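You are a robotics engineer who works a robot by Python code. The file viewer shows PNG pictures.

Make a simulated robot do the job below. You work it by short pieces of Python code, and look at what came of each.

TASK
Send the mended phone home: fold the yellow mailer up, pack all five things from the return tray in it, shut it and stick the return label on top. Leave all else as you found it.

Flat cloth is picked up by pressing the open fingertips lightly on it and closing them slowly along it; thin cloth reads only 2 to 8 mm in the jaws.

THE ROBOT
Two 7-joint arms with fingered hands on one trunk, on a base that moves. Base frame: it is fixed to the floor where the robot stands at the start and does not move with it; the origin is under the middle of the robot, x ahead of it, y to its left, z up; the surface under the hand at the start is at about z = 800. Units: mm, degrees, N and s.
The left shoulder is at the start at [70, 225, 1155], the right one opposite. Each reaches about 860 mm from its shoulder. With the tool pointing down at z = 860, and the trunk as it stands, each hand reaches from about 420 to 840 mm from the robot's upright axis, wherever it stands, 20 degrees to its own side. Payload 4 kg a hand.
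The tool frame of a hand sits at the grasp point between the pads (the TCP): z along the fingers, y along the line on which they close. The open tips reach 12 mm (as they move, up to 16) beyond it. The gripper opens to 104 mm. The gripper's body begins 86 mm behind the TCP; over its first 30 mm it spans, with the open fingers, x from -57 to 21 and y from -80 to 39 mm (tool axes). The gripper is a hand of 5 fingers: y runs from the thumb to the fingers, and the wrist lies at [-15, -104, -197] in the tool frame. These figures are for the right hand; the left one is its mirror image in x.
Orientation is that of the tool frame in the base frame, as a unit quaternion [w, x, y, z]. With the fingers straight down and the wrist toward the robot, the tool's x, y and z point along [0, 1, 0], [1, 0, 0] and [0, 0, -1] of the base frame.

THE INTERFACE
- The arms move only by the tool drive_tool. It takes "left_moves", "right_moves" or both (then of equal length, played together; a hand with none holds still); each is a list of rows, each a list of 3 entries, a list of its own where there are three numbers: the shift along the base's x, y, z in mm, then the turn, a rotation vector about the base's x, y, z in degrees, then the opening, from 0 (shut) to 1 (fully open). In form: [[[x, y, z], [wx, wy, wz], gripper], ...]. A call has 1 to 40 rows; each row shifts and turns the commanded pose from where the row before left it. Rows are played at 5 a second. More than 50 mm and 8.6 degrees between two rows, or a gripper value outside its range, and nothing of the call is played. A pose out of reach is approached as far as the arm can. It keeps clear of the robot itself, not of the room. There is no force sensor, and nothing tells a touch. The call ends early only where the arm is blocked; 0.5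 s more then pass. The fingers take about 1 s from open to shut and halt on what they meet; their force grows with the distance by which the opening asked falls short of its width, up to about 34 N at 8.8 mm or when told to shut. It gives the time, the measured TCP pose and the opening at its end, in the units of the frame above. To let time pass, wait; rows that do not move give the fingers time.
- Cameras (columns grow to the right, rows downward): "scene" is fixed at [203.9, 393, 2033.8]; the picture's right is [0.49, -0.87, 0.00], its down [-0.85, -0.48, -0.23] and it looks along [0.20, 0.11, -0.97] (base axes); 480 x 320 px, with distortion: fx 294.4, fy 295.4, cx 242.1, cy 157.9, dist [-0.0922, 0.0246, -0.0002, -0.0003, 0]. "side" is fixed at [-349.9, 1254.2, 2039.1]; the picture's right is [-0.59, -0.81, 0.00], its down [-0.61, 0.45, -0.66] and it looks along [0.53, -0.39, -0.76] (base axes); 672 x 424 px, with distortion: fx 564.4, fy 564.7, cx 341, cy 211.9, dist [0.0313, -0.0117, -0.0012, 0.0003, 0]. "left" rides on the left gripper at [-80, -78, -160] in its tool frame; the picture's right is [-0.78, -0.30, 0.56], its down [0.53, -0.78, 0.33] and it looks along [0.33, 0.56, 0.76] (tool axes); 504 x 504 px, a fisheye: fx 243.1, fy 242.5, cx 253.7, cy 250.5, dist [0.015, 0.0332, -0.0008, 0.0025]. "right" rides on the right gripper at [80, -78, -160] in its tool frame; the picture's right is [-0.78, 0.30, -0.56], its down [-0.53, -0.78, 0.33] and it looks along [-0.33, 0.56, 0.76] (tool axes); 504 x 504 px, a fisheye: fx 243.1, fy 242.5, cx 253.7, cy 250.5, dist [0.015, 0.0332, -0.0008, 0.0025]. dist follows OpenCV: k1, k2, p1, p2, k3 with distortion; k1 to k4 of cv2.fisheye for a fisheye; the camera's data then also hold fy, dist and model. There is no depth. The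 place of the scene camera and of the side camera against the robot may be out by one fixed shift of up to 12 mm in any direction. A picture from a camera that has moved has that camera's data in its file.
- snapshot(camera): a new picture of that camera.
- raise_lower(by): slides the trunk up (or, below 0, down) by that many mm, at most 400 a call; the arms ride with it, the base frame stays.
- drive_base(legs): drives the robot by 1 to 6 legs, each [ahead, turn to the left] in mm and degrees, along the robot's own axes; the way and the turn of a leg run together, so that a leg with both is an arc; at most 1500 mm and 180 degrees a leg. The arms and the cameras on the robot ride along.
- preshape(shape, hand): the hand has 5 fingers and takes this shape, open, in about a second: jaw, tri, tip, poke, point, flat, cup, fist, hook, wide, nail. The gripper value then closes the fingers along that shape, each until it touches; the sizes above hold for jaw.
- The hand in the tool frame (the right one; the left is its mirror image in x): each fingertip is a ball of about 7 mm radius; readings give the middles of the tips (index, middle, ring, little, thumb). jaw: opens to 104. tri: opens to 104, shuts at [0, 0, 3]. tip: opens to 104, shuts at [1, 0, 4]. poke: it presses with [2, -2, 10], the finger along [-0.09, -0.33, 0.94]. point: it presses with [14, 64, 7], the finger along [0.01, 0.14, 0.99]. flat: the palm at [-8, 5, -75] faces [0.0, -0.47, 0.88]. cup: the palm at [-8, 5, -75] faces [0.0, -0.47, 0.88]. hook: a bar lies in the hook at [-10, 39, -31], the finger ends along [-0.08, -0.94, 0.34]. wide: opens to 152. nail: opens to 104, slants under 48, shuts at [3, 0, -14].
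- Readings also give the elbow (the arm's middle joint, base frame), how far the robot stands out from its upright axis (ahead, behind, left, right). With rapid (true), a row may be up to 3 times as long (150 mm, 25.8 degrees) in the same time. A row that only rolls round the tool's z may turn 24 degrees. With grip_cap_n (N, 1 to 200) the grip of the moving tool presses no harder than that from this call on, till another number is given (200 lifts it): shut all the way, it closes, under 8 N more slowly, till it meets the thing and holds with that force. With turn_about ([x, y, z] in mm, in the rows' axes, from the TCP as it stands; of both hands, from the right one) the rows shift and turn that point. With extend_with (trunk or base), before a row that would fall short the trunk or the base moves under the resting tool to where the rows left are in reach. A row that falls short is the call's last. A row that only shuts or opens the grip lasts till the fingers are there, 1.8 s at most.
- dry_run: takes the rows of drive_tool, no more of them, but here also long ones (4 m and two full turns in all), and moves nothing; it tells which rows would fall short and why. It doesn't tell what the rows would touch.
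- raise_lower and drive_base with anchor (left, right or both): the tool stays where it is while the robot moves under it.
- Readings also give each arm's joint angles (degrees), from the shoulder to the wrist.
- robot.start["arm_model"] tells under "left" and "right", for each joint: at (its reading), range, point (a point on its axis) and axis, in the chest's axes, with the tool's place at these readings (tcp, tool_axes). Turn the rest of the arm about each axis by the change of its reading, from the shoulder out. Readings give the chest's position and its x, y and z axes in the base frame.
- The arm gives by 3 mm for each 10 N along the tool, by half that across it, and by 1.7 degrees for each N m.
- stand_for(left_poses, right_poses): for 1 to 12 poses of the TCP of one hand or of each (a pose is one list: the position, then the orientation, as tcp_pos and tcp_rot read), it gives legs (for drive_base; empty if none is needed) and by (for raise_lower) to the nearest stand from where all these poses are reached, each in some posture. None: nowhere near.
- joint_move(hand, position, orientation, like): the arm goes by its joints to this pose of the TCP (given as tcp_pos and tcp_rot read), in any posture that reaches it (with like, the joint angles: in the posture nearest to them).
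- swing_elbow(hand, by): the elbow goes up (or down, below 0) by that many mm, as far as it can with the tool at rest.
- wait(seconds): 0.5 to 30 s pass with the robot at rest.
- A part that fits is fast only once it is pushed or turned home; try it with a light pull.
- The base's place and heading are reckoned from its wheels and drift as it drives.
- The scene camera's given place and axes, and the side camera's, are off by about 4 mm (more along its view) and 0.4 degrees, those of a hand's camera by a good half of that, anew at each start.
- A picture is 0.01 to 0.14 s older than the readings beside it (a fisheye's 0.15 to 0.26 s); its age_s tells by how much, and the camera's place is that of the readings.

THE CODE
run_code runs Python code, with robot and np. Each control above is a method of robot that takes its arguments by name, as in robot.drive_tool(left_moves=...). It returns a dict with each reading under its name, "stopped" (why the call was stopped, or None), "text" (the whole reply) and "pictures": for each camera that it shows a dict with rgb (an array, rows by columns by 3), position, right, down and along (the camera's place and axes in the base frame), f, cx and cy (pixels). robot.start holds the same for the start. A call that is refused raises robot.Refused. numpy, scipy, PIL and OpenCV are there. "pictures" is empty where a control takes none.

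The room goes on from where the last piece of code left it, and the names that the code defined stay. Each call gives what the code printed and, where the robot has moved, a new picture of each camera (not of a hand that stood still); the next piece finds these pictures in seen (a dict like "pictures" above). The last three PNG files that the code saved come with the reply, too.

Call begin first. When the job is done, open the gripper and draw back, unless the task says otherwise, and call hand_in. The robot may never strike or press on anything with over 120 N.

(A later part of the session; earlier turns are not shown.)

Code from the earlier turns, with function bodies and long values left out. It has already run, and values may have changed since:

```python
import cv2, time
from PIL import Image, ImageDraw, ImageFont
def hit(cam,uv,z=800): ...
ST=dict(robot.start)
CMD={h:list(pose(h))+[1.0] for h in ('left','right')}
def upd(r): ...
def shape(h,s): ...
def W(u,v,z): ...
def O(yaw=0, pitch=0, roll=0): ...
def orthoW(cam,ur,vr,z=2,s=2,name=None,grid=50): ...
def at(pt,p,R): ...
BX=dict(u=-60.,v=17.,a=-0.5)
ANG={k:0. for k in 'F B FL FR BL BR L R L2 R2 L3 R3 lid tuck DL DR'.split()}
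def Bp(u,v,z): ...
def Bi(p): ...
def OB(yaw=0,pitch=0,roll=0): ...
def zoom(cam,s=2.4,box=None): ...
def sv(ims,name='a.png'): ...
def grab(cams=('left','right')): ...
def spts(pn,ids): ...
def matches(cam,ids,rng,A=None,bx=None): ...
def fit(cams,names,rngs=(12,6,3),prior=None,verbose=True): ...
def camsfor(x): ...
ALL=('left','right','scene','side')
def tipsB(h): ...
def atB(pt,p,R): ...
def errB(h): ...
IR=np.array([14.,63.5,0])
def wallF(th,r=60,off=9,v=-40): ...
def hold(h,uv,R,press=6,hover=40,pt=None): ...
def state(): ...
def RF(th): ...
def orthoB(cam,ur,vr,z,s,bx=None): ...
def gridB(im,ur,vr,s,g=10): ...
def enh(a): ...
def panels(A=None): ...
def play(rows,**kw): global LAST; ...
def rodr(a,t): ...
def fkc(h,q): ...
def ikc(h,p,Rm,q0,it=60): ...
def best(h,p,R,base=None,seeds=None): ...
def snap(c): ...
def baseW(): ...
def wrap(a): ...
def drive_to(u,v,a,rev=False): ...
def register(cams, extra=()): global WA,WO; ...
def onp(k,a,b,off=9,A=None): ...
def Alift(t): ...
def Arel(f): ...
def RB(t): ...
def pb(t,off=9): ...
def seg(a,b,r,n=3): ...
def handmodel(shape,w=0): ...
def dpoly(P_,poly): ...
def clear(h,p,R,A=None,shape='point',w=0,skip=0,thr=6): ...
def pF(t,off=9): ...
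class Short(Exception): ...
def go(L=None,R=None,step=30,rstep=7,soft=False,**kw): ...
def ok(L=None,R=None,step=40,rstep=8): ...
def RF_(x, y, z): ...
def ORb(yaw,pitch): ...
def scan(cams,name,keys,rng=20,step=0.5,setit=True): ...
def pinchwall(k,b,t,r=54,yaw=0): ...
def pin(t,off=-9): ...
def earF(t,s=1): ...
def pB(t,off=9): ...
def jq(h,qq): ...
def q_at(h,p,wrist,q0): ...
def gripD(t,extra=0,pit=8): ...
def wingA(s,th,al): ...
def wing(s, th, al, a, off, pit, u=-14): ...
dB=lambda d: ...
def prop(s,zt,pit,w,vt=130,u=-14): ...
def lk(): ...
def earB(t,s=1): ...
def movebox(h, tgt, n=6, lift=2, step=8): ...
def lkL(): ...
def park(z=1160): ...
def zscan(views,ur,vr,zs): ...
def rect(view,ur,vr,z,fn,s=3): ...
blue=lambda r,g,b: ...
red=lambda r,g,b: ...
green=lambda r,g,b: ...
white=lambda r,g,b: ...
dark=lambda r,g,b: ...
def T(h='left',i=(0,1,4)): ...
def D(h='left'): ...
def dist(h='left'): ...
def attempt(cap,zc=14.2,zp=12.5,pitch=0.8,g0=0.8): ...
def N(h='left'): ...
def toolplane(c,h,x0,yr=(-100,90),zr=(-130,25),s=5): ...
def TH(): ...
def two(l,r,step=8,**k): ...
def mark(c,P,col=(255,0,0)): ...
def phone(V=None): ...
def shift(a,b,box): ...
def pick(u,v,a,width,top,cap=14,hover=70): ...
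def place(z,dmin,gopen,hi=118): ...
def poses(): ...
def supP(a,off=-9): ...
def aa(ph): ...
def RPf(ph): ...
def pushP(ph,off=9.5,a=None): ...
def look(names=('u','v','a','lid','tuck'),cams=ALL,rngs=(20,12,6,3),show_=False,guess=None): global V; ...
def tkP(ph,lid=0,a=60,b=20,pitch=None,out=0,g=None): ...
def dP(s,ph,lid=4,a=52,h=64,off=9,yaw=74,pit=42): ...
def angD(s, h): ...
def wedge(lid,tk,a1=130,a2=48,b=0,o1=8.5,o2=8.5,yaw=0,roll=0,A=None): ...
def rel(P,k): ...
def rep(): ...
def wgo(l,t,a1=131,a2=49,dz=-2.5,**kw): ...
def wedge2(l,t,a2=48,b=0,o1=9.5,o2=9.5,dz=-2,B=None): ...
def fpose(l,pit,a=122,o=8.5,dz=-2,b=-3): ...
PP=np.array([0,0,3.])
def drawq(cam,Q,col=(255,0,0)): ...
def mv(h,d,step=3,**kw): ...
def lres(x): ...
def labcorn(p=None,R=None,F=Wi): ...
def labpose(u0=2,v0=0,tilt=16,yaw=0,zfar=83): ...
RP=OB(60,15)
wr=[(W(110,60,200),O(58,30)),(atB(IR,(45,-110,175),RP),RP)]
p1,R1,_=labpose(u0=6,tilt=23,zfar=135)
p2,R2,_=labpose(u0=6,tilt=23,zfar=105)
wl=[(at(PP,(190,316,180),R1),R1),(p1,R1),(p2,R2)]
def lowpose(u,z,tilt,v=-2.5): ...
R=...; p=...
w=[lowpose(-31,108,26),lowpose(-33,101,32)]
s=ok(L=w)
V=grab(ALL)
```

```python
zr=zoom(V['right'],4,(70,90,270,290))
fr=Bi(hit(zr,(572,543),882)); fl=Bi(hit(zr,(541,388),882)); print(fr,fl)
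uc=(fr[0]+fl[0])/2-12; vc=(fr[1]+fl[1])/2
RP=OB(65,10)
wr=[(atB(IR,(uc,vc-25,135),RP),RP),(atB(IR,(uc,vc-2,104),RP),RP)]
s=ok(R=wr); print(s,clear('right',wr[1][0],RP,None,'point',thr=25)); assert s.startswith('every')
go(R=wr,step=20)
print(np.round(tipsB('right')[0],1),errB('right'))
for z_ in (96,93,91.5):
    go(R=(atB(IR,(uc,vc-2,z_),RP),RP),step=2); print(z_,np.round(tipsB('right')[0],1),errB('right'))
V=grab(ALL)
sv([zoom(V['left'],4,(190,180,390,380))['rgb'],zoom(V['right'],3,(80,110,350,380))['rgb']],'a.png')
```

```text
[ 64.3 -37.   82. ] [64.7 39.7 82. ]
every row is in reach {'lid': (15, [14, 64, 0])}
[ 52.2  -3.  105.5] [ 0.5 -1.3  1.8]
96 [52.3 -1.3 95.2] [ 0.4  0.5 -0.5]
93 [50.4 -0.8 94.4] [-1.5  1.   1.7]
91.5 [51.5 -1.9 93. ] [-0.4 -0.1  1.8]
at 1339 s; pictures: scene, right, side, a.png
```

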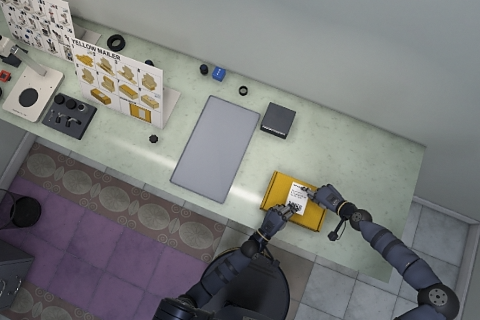

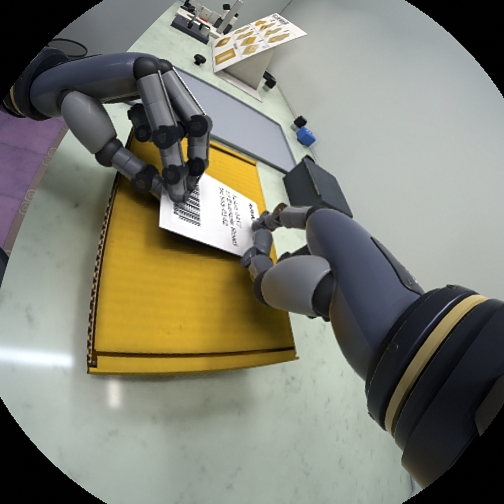

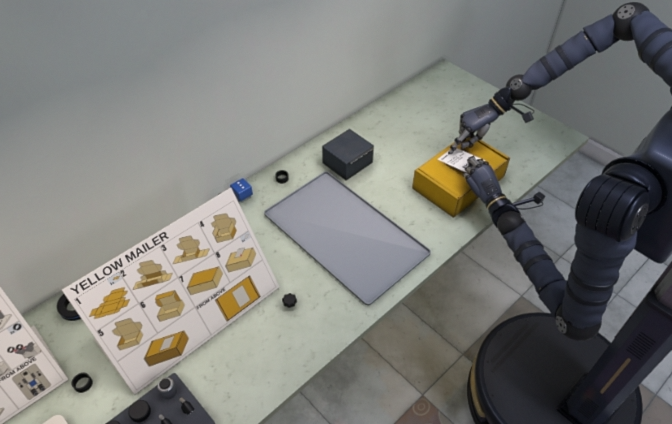

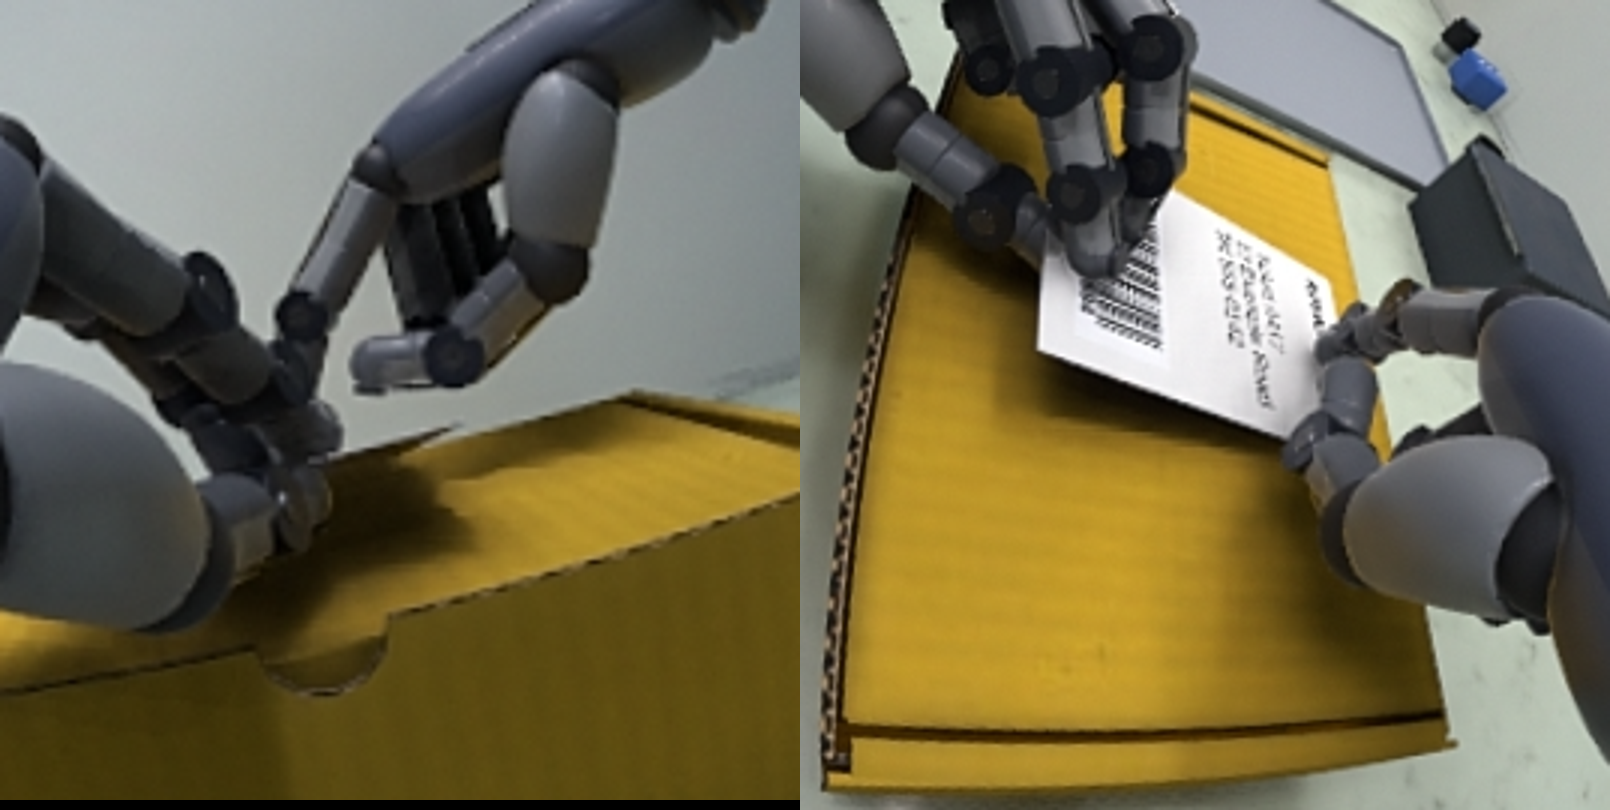

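```python
go(R=(atB(IR,(uc,vc-2,89),RP),RP),step=2); print(np.round(tipsB('right')[0],1),errB('right'))
go(L=(None,None,0.09))
ims=[]
V=grab(['right']); ims.append(zoom(V['right'],2.6,(90,110,300,320))['rgb']); print(np.round(tipsB('left')[[0,1,4]],1),errB('left'))
for d in ((-7,0,0.5),(-8,0,0.5)):
    mv('left',d,step=2.5)
    V=grab(['right','left']); ims.append(zoom(V['right'],2.6,(90,110,300,320))['rgb']); print(np.round(tipsB('left')[4],1),errB('left'),np.round(tipsB('right')[0],1),errB('right'))
sv(ims,'a.png')
```

```text
[52.1 -0.9 91.2] [0.3 0.9 2.5]
[[-31.3  -7.3 113.4]
 [-23.9   8.4 108.3]
 [-41.1  -1.6  89.9]] [-1.3  1.9  0.3]
[-46.7  -2.6  90.3] [0.1 0.9 0.2] [53.3  0.3 91.3] [0.2 0.8 2.3]
[-55.8  -1.5  91.3] [-1.   2.   0.7] [53.3  0.3 91.3] [0.2 0.8 2.3]
at 1345 s; pictures: scene, left, side, a.png
```

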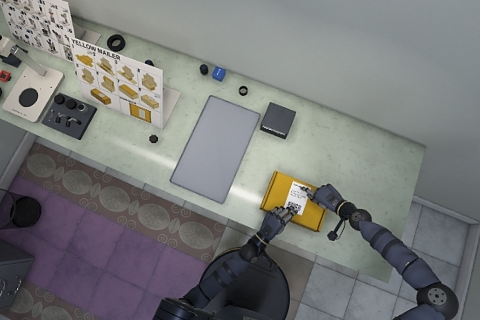

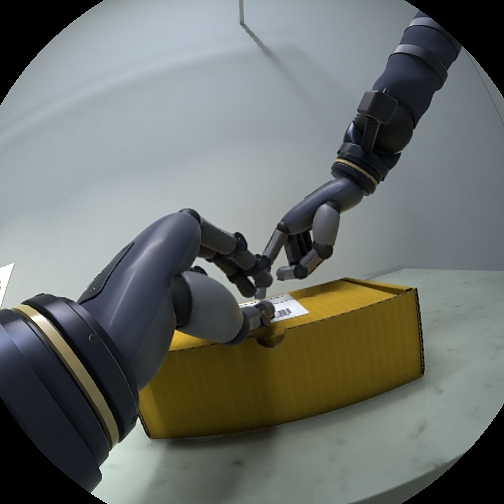

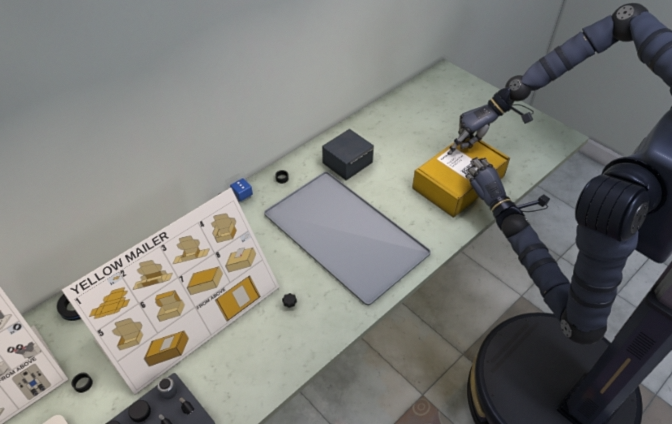

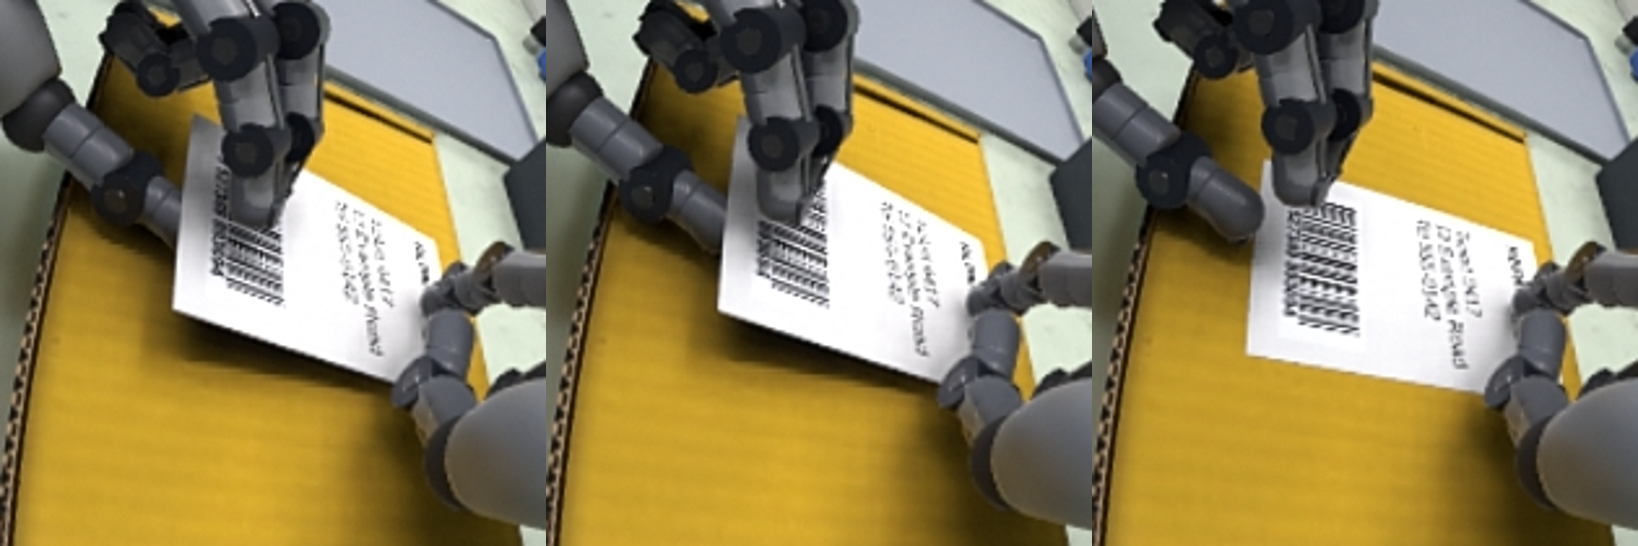

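```python
mv('left',(-6,0,14),step=7)
wl=[(Bp(-75,40,160),None,0.2),(Bp(-70,130,190),OB(-35,35))]
wr=[(atB(IR,(uc,vc-2,110),RP),RP),(atB(IR,(40,-40,170),RP),RP)]
s=ok(L=wl,R=wr); print(s); assert s.startswith('every')
go(L=wl,R=wr,step=20,grip_cap_n=200)
V=grab(ALL)
def ortho(cam,z=80.5,s=2.6): return orthoW(cam,(BX['u']-105,BX['u']+105),(BX['v']-145,BX['v']+145),z,s,grid=None)
sv([ortho(V['left']),ortho(V['right'])],'a.png'); print(ST['left_joint angles'])
```

```text
every row is in reach
[-6.3, 27.4, -6.3, 136.0, 39.7, -50.2, -7.7]
at 1349 s; pictures: scene, right, left, side, a.png
```

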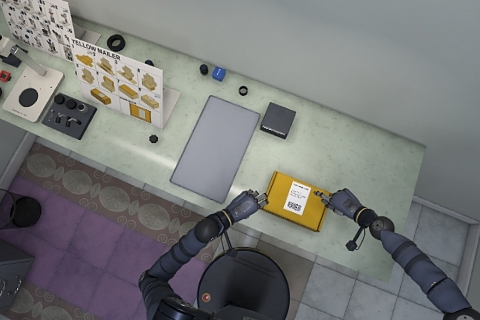

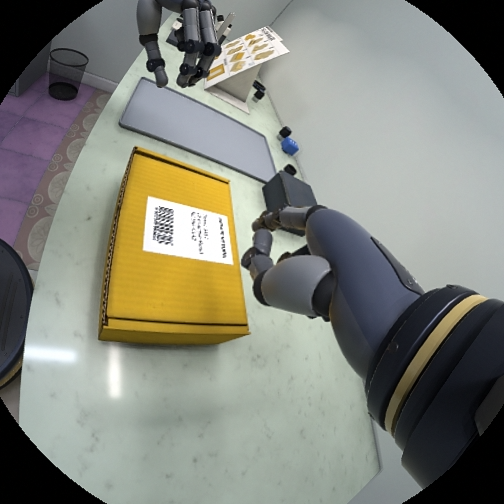

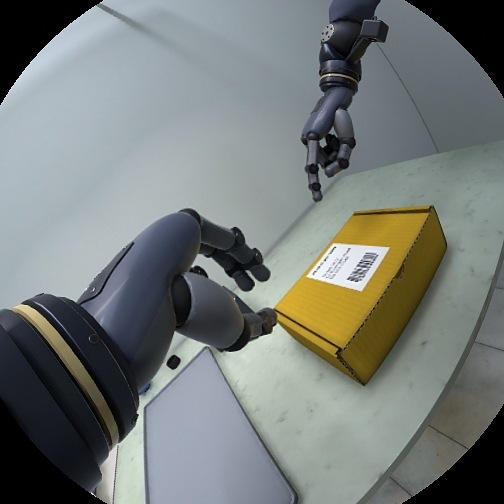

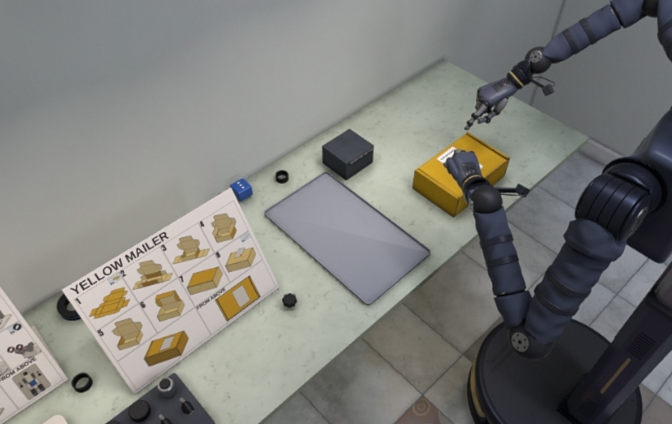

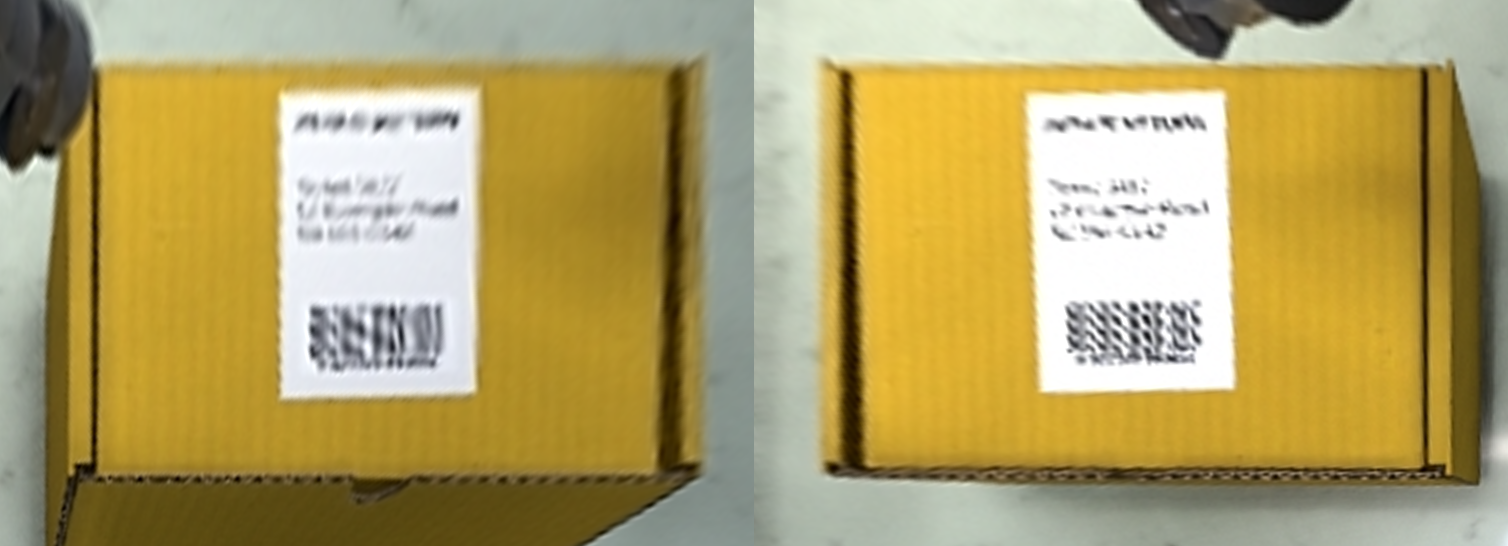

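```python
RP=OB(60,22)
def labrect(cam,z=80.5):
    s=3; im=orthoW(cam,(BX['u']-105,BX['u']+105),(BX['v']-145,BX['v']+145),z,s,grid=None).astype(int)
    m=((im[...,2]>170)&(im[...,0]>170)&(im[...,2]>=im[...,1]-6)).astype(np.uint8); m[:int(22*s)]=0; m[-int(30*s):]=0; m[:,:int(60*s)]=0; m[:,-int(60*s):]=0
    m=cv2.morphologyEx(m,cv2.MORPH_OPEN,np.ones((3,3),np.uint8))
    pts=np.argwhere(m)[:,::-1].astype(np.float32); (cx,cy),(w,h),a=cv2.minAreaRect(pts)
    return dict(u=round(105-cy/s,1),v=round(145-cx/s,1),size=(round(w/s,1),round(h/s,1)),a=round(a,1))
print(labrect(V['right']),labrect(V['left']))
Vb=V
go(R=[(atB(IR,(18,-1,115),RP),RP),(atB(IR,(18,-1,96),RP),RP)],step=15)
print(clear('right',CMD['right'][0],RP,None,'point',thr=20))
for z_ in (91,89,87.5,86):
    go(R=(atB(IR,(18,-1,z_),RP),RP),step=2); e=errB('right'); print(z_,np.round(tipsB('right')[0],1),e)
    if e[2]>2.6: break
V=grab(['left','right']); a0=zoom(V['left'],4,(270,170,470,370))['rgb']
mv('right',(-9,0,0),step=1.5); print(np.round(tipsB('right')[0],1),errB('right'))
V=grab(['left','right']); sv([a0,zoom(V['left'],4,(270,170,470,370))['rgb']],'a.png')
print(labrect(V['left']))
```

```text
{'u': 11.5, 'v': -0.6, 'size': (111.7, 72.1), 'a': 87.7} {'u': 10.2, 'v': -0.3, 'size': (71.7, 113.2), 'a': 0.2}
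{'lid': (6, [20, 6, -22])}
91 [14.1 -2.9 92.6] [-2.7 -0.7  2.1]
89 [15.8 -3.  89.8] [-1.  -0.8  1.3]
87.5 [16.2 -2.5 87.7] [-0.7 -0.3  0.7]
86 [16.7 -1.3 86.5] [-1.2  0.1  1.3]
[ 8.3 -2.2 86.4] [-0.6 -0.8  1.3]
{'u': 10.3, 'v': 0.0, 'size': (113.3, 72.0), 'a': 90.0}
at 1356 s; pictures: scene, right, side, a.png
```

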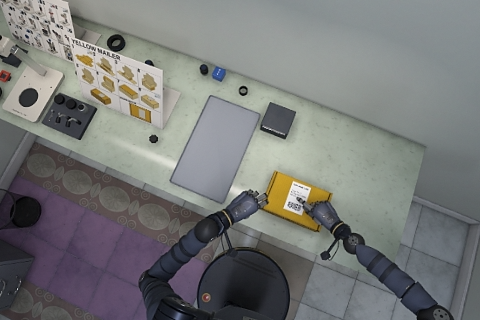

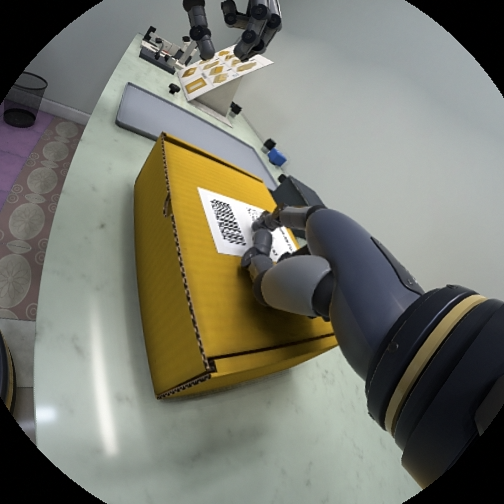

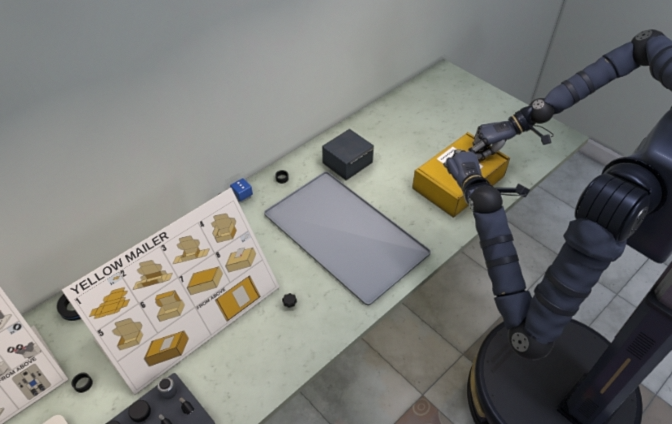

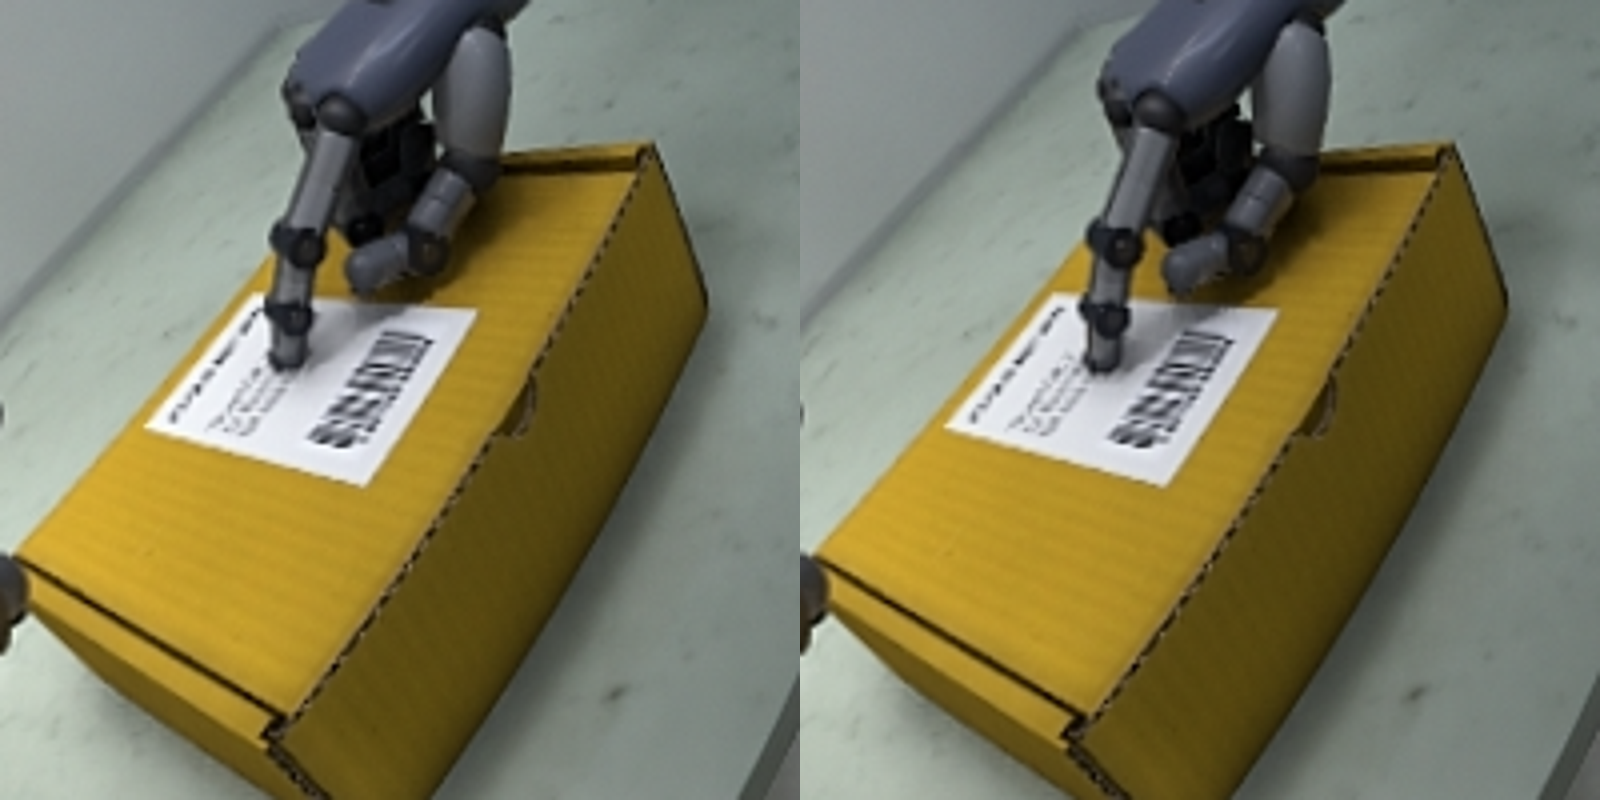

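```python
mv('right',(0,0,-2.5),step=1.5); print(np.round(tipsB('right')[0],1),errB('right'))
V=grab(['left','right']); a0=zoom(V['left'],4,(270,170,470,370))['rgb']; print(labrect(V['left']))
mv('right',(-8,0,0),step=1.5); print(np.round(tipsB('right')[0],1),errB('right'))
V=grab(['left','right']); sv([a0,zoom(V['left'],4,(270,170,470,370))['rgb']],'a.png')
print(labrect(V['left']))
```

```text
[ 7.8 -1.4 85.3] [-1.1  0.1  2.6]
{'u': 10.3, 'v': 0.3, 'size': (113.6, 72.7), 'a': 89.6}
[ 0.5 -1.8 84.4] [-0.6 -0.3  1.6]
{'u': 9.8, 'v': 0.2, 'size': (113.0, 71.7), 'a': 90.0}
at 1359 s; pictures: scene, right, side, a.png
```

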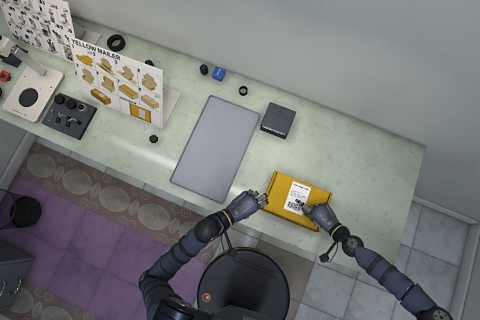

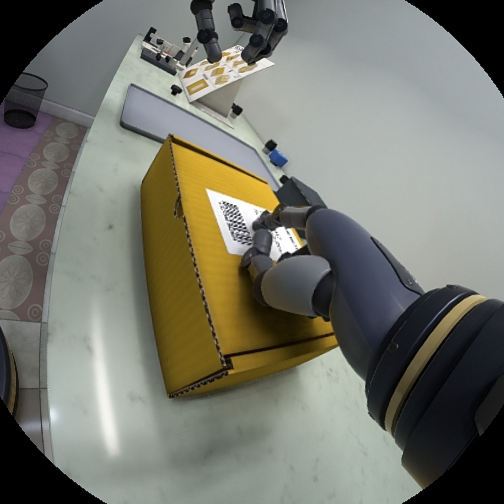

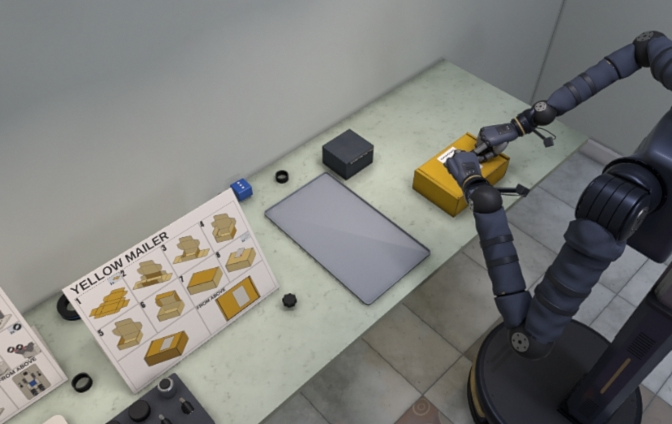

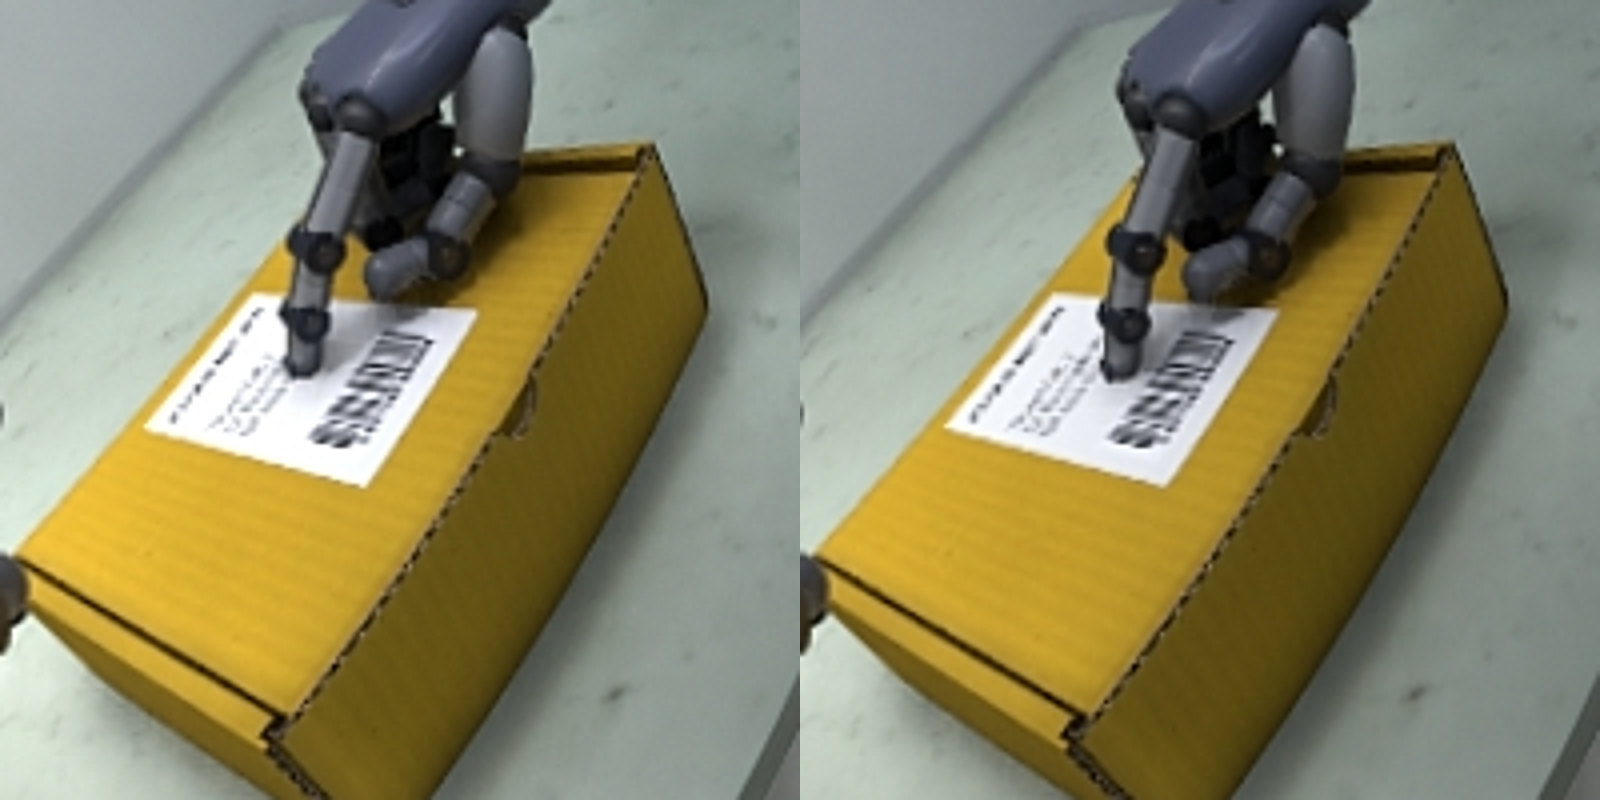

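```python
RP=OB(60,8)
mv('right',(0,0,10),step=5)
def pressat(u,v,depth=5.5,hold_=0.8):
    zc=86+0.035*(u-8)
    go(R=(atB(IR,(u,v,zc+9),RP),RP),step=15)
    go(R=[(atB(IR,(u,v,zc),RP),RP),(atB(IR,(u,v,zc-depth),RP),RP)],step=3)
    upd(robot.wait(seconds=hold_))
    print((u,v),np.round(tipsB('right')[0],1),errB('right'),np.round(ST['right_fingertips'][0],1))
    go(R=(atB(IR,(u,v,zc+9),RP),RP),step=6)
pressat(10,0,hold_=1.5)
for uv in ((52,0),(-33,0)): pressat(*uv)
V=grab(['left','right']); sv([zoom(V['left'],4,(270,170,470,370))['rgb']],'a.png'); print(labrect(V['left']))
```

```text
(10, 0) [10.2 -0.8 85.9] [-0.1 -0.9  5.1] [13.9 63.7  0.2]
(52, 0) [50.6 -2.1 84.6] [-1.1 -2.1  3.5] [14.3 63.2  1.4]
(-33, 0) [-33.   -1.1  84.5] [-0.5 -1.1  3.4] [13.7 64.  -1.3]
{'u': 10.2, 'v': 0.2, 'size': (113.7, 71.7), 'a': 90.0}
at 1374 s; pictures: scene, right, side, a.png
```

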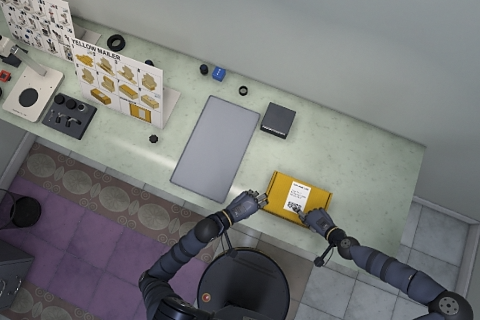

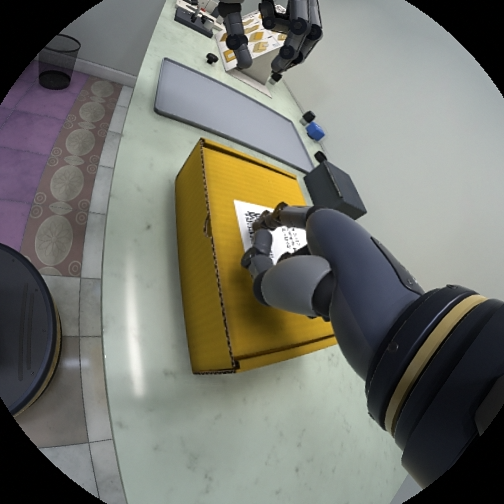

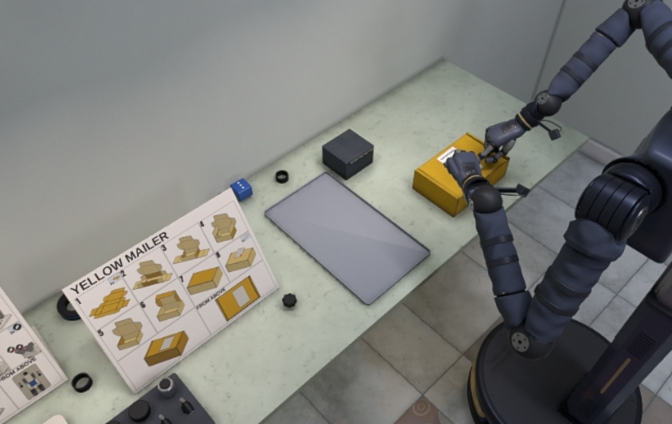

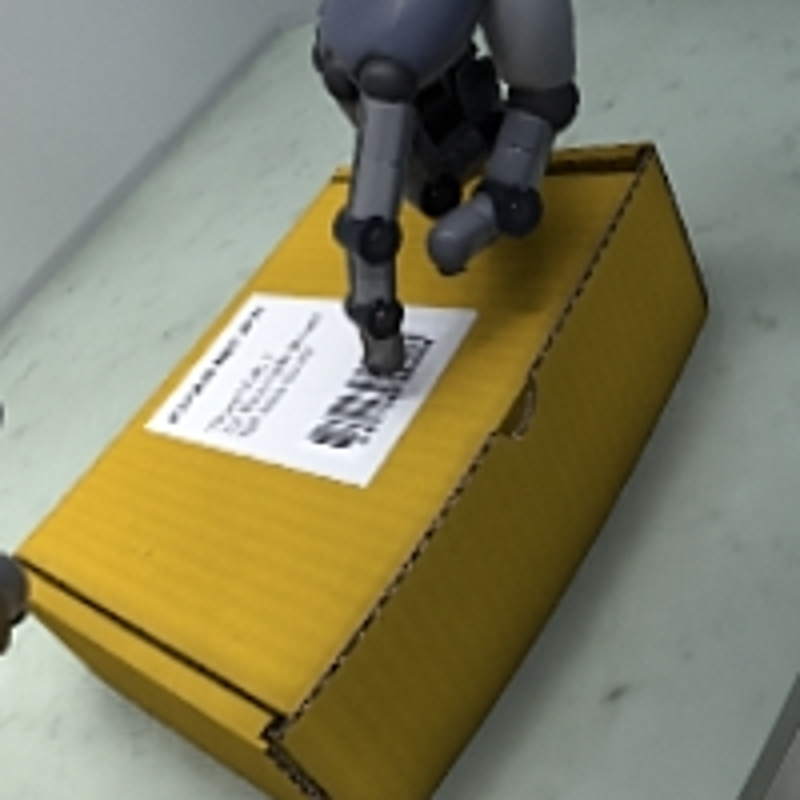

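```python
for uv in ((-35,26),(10,26),(55,26),(55,-25),(10,-25),(-35,-25)): pressat(*uv,depth=6.5,hold_=0.6)
pressat(10,0,depth=7.5,hold_=2)
V=grab(['left','right']); sv([zoom(V['left'],4,(270,170,470,370))['rgb']],'a.png'); print(labrect(V['left']))
```

```text
(-35, 26) [-35.8  25.2  83.9] [-1.  -1.2  5.2] [14.3 63.9  0.1]
(10, 26) [ 8.9 25.6 85.7] [-0.7 -0.5  4.1] [14.5 63.7 -1.5]
(55, 26) [54.  24.5 87.6] [-0.9 -2.2  4.8] [14.6 64.2 -0.8]
(55, -25) [ 54.5 -25.2  86.1] [-0.9 -0.4  3.2] [13.8 64.1 -1.2]
(10, -25) [  9.8 -25.   85.6] [-0.8 -0.3  4.3] [13.9 64.3 -1.1]
(-35, -25) [-36.3 -27.1  82.7] [-0.4 -1.1  3.5] [14.2 62.4 -0.4]
(10, 0) [ 9.7 -0.2 84. ] [-0.1  0.8  5.2] [14.  62.5  0.3]
{'u': 10.0, 'v': 0.4, 'size': (112.4, 72.4), 'a': 89.7}
at 1406 s; pictures: scene, right, side, a.png
```

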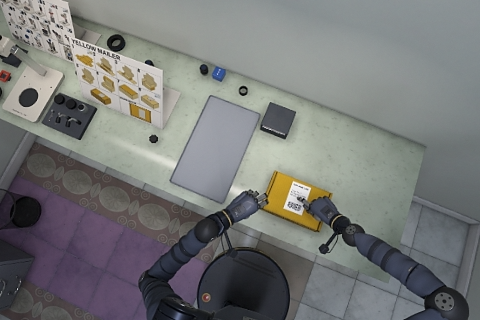

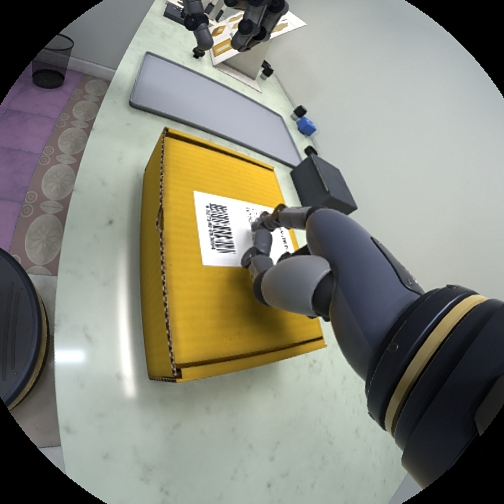

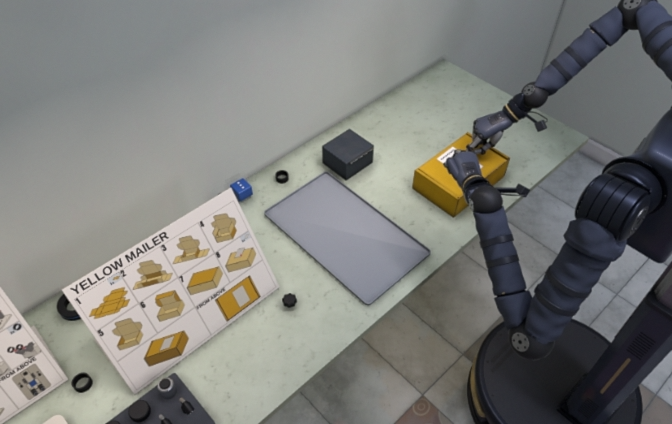

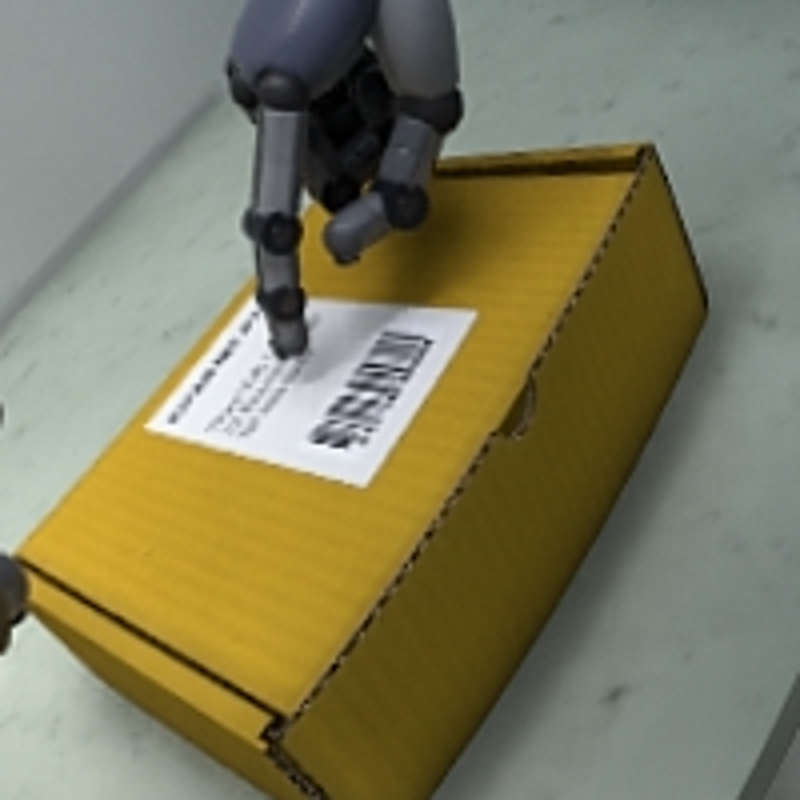

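```python
def zc_(u): return 86+0.035*(u-8)
go(R=(atB(IR,(-36,0,zc_(-36)+9),RP),RP),step=15)
go(R=(atB(IR,(-36,0,zc_(-36)-5),RP),RP),step=3)
go(R=(atB(IR,(-18,0,zc_(-18)-5),RP),RP),step=3)
print(np.round(tipsB('right')[0],1),errB('right'))
V=grab(['left','right']); sv([zoom(V['left'],4,(270,170,470,370))['rgb']],'a.png'); print(labrect(V['left']))
```

```text
[-23.   -1.7  85.3] [-4.4 -0.8  4.8]
{'u': 9.8, 'v': 0.2, 'size': (113.7, 71.7), 'a': 90.0}
at 1411 s; pictures: scene, right, side, a.png
```

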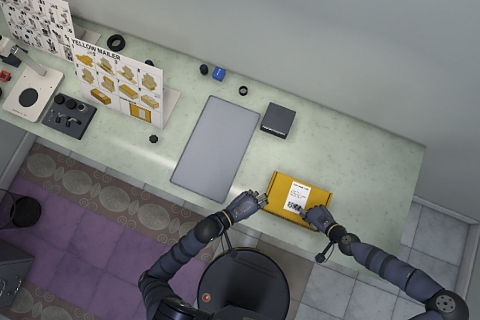

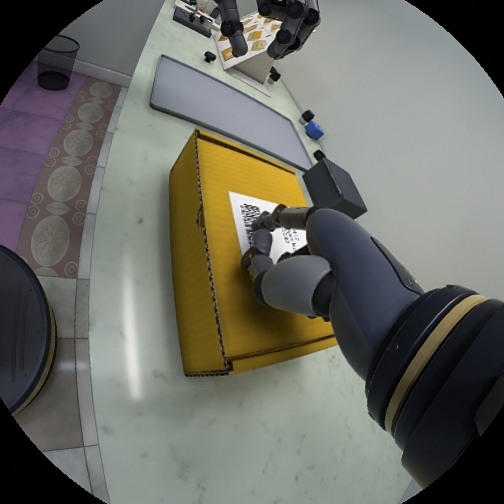

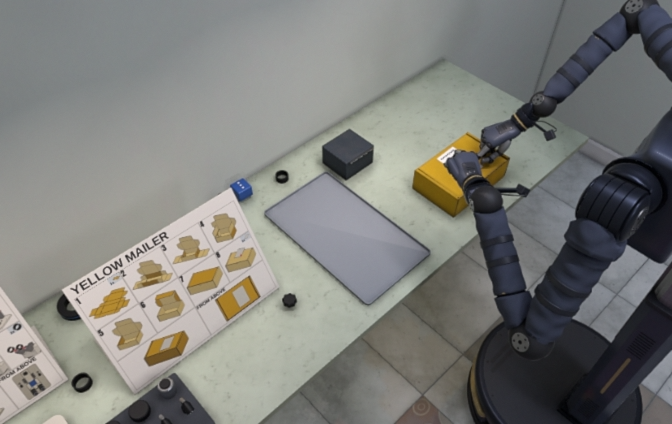

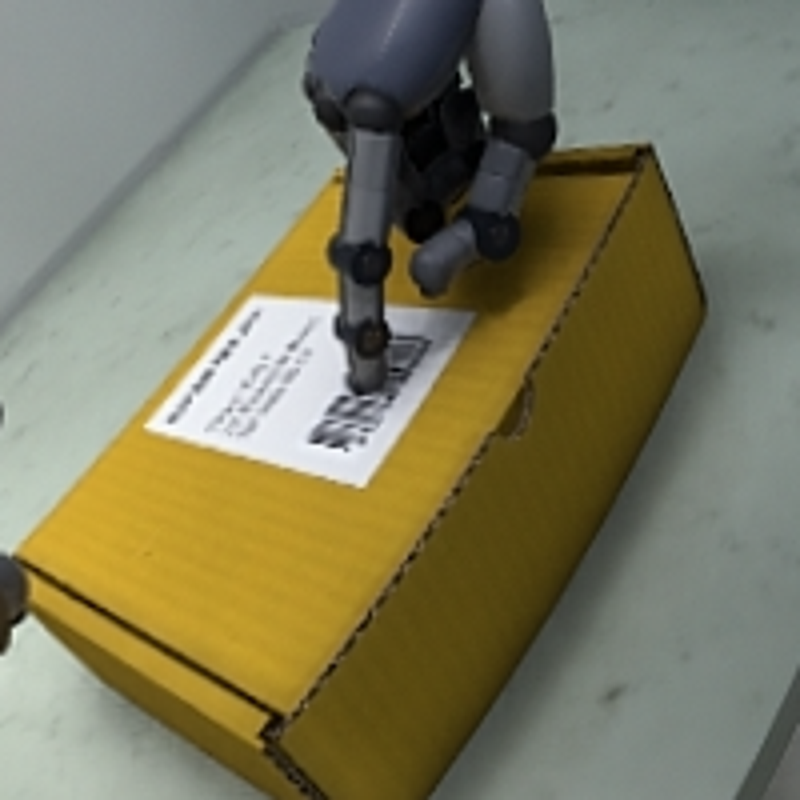

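```python
def stroke(v,u0=-38,u1=58,depth=4,start=True):
    if start:
        go(R=(atB(IR,(u0,v,zc_(u0)+9),RP),RP),step=20)
        go(R=(atB(IR,(u0,v,zc_(u0)-depth),RP),RP),step=4)
    go(R=(atB(IR,(u1,v,zc_(u1)-depth),RP),RP),step=6)
    e=errB('right')
    go(R=(atB(IR,(u1-2,v,zc_(u1)+9),RP),RP),step=4)
    global V
    V=grab(['left']); lr=labrect(V['left']); print(v,e,lr); return lr
lr=stroke(0,start=False)
for v_ in (15,29,-13,-27):
    if abs(lr['u']-10)>4 or abs(lr['v'])>4: break
    lr=stroke(v_)
V=grab(['left','right']); sv([zoom(V['left'],4,(270,170,470,370))['rgb']],'a.png')
```

```text
0 [-1.  -1.5  2.5] {'u': 10.8, 'v': 0.2, 'size': (115.0, 72.3), 'a': 90.0}
15 [-1.9 -1.9  3.3] {'u': 10.5, 'v': 0.5, 'size': (114.3, 71.7), 'a': 90.0}
29 [-0.7 -1.7  3.6] {'u': 10.3, 'v': 0.3, 'size': (114.0, 71.3), 'a': 90.0}
-13 [-0.8 -3.2  2.4] {'u': 10.8, 'v': 0.5, 'size': (115.0, 71.7), 'a': 90.0}
-27 [-2.5 -5.   2.2] {'u': 10.3, 'v': 0.2, 'size': (71.7, 114.4), 'a': 0.4}
at 1448 s; pictures: scene, right, side, a.png
```

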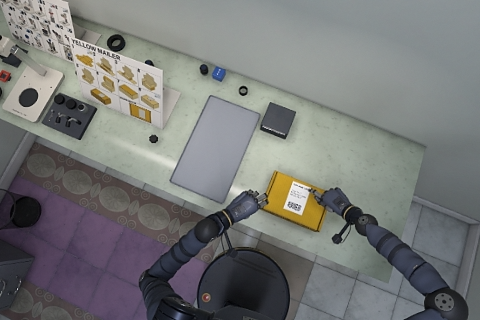

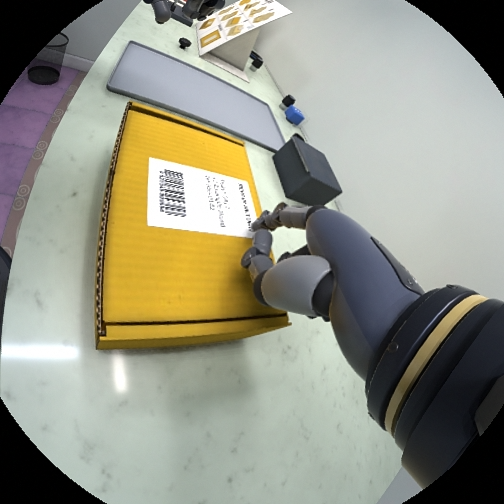

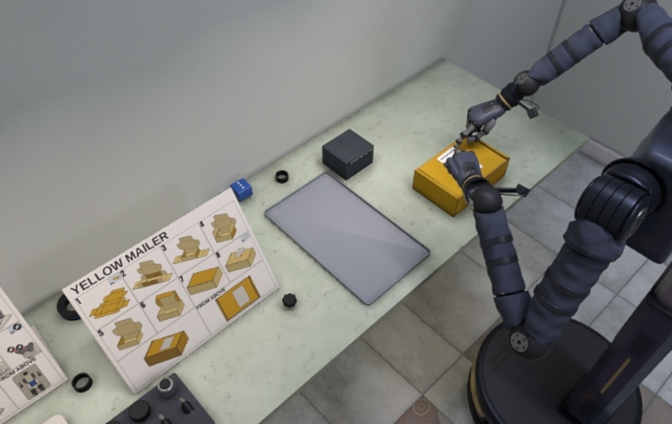

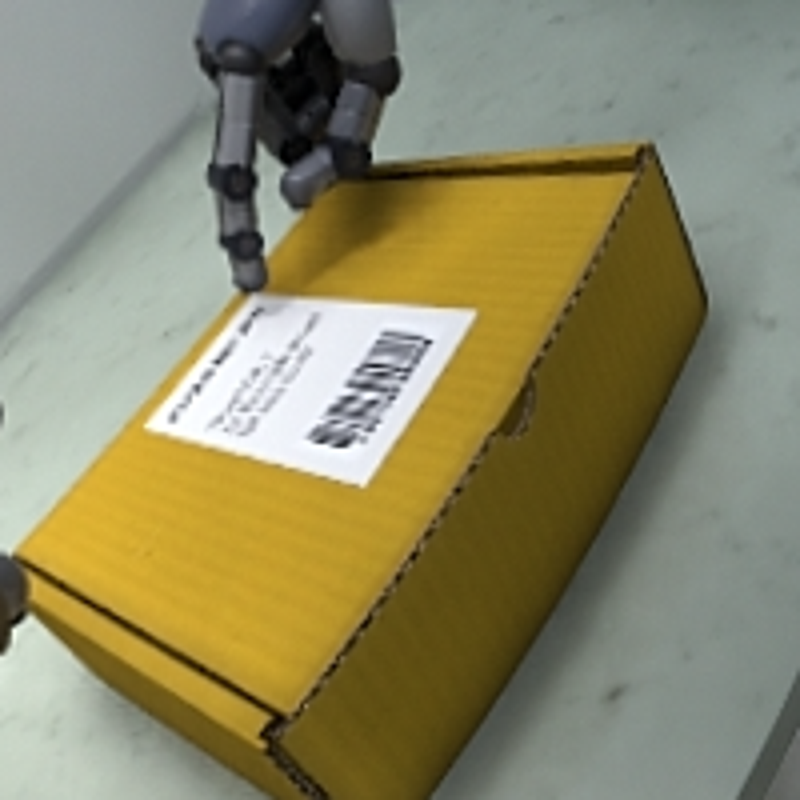

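```python
pressat(10,0,depth=8,hold_=1.5)
wr=[(atB(IR,(10,-10,140),RP),RP),(Bp(-30,-200,230),OB(50,15))]
wl=[(Bp(-70,150,215),OB(-38,30)),(Bp(-40,220,250),OB(-45,20))]
s=ok(L=wl,R=wr); print(s); assert s.startswith('every')
go(L=wl,R=wr,step=25)
shape('right','jaw'); shape('left','jaw')
upd(robot.wait(seconds=10))
V=grab(ALL)
S0=robot.start['pictures']
sv([zoom(V['left'],1.6)['rgb'],zoom(V['right'],1.6)['rgb']],'a.png')
def up(im,s): return np.array(Image.fromarray(im).resize((int(im.shape[1]*s),int(im.shape[0]*s)),Image.BICUBIC))
sv([up(S0['scene']['rgb'],1.7),up(V['scene']['rgb'],1.7)],'b.png')
sv([up(S0['side']['rgb'],1.25),up(V['side']['rgb'],1.25)],'c.png')
print(ST['left_width'],ST['right_width'])
```

```text
(10, 0) [ 9.3 -5.  83.6] [-0.4 -3.9  5.5] [14.  62.4  0.6]
every row is in reach
101.5 101.7
at 1469 s; pictures: scene, right, left, side, a.png, b.png, c.png
```

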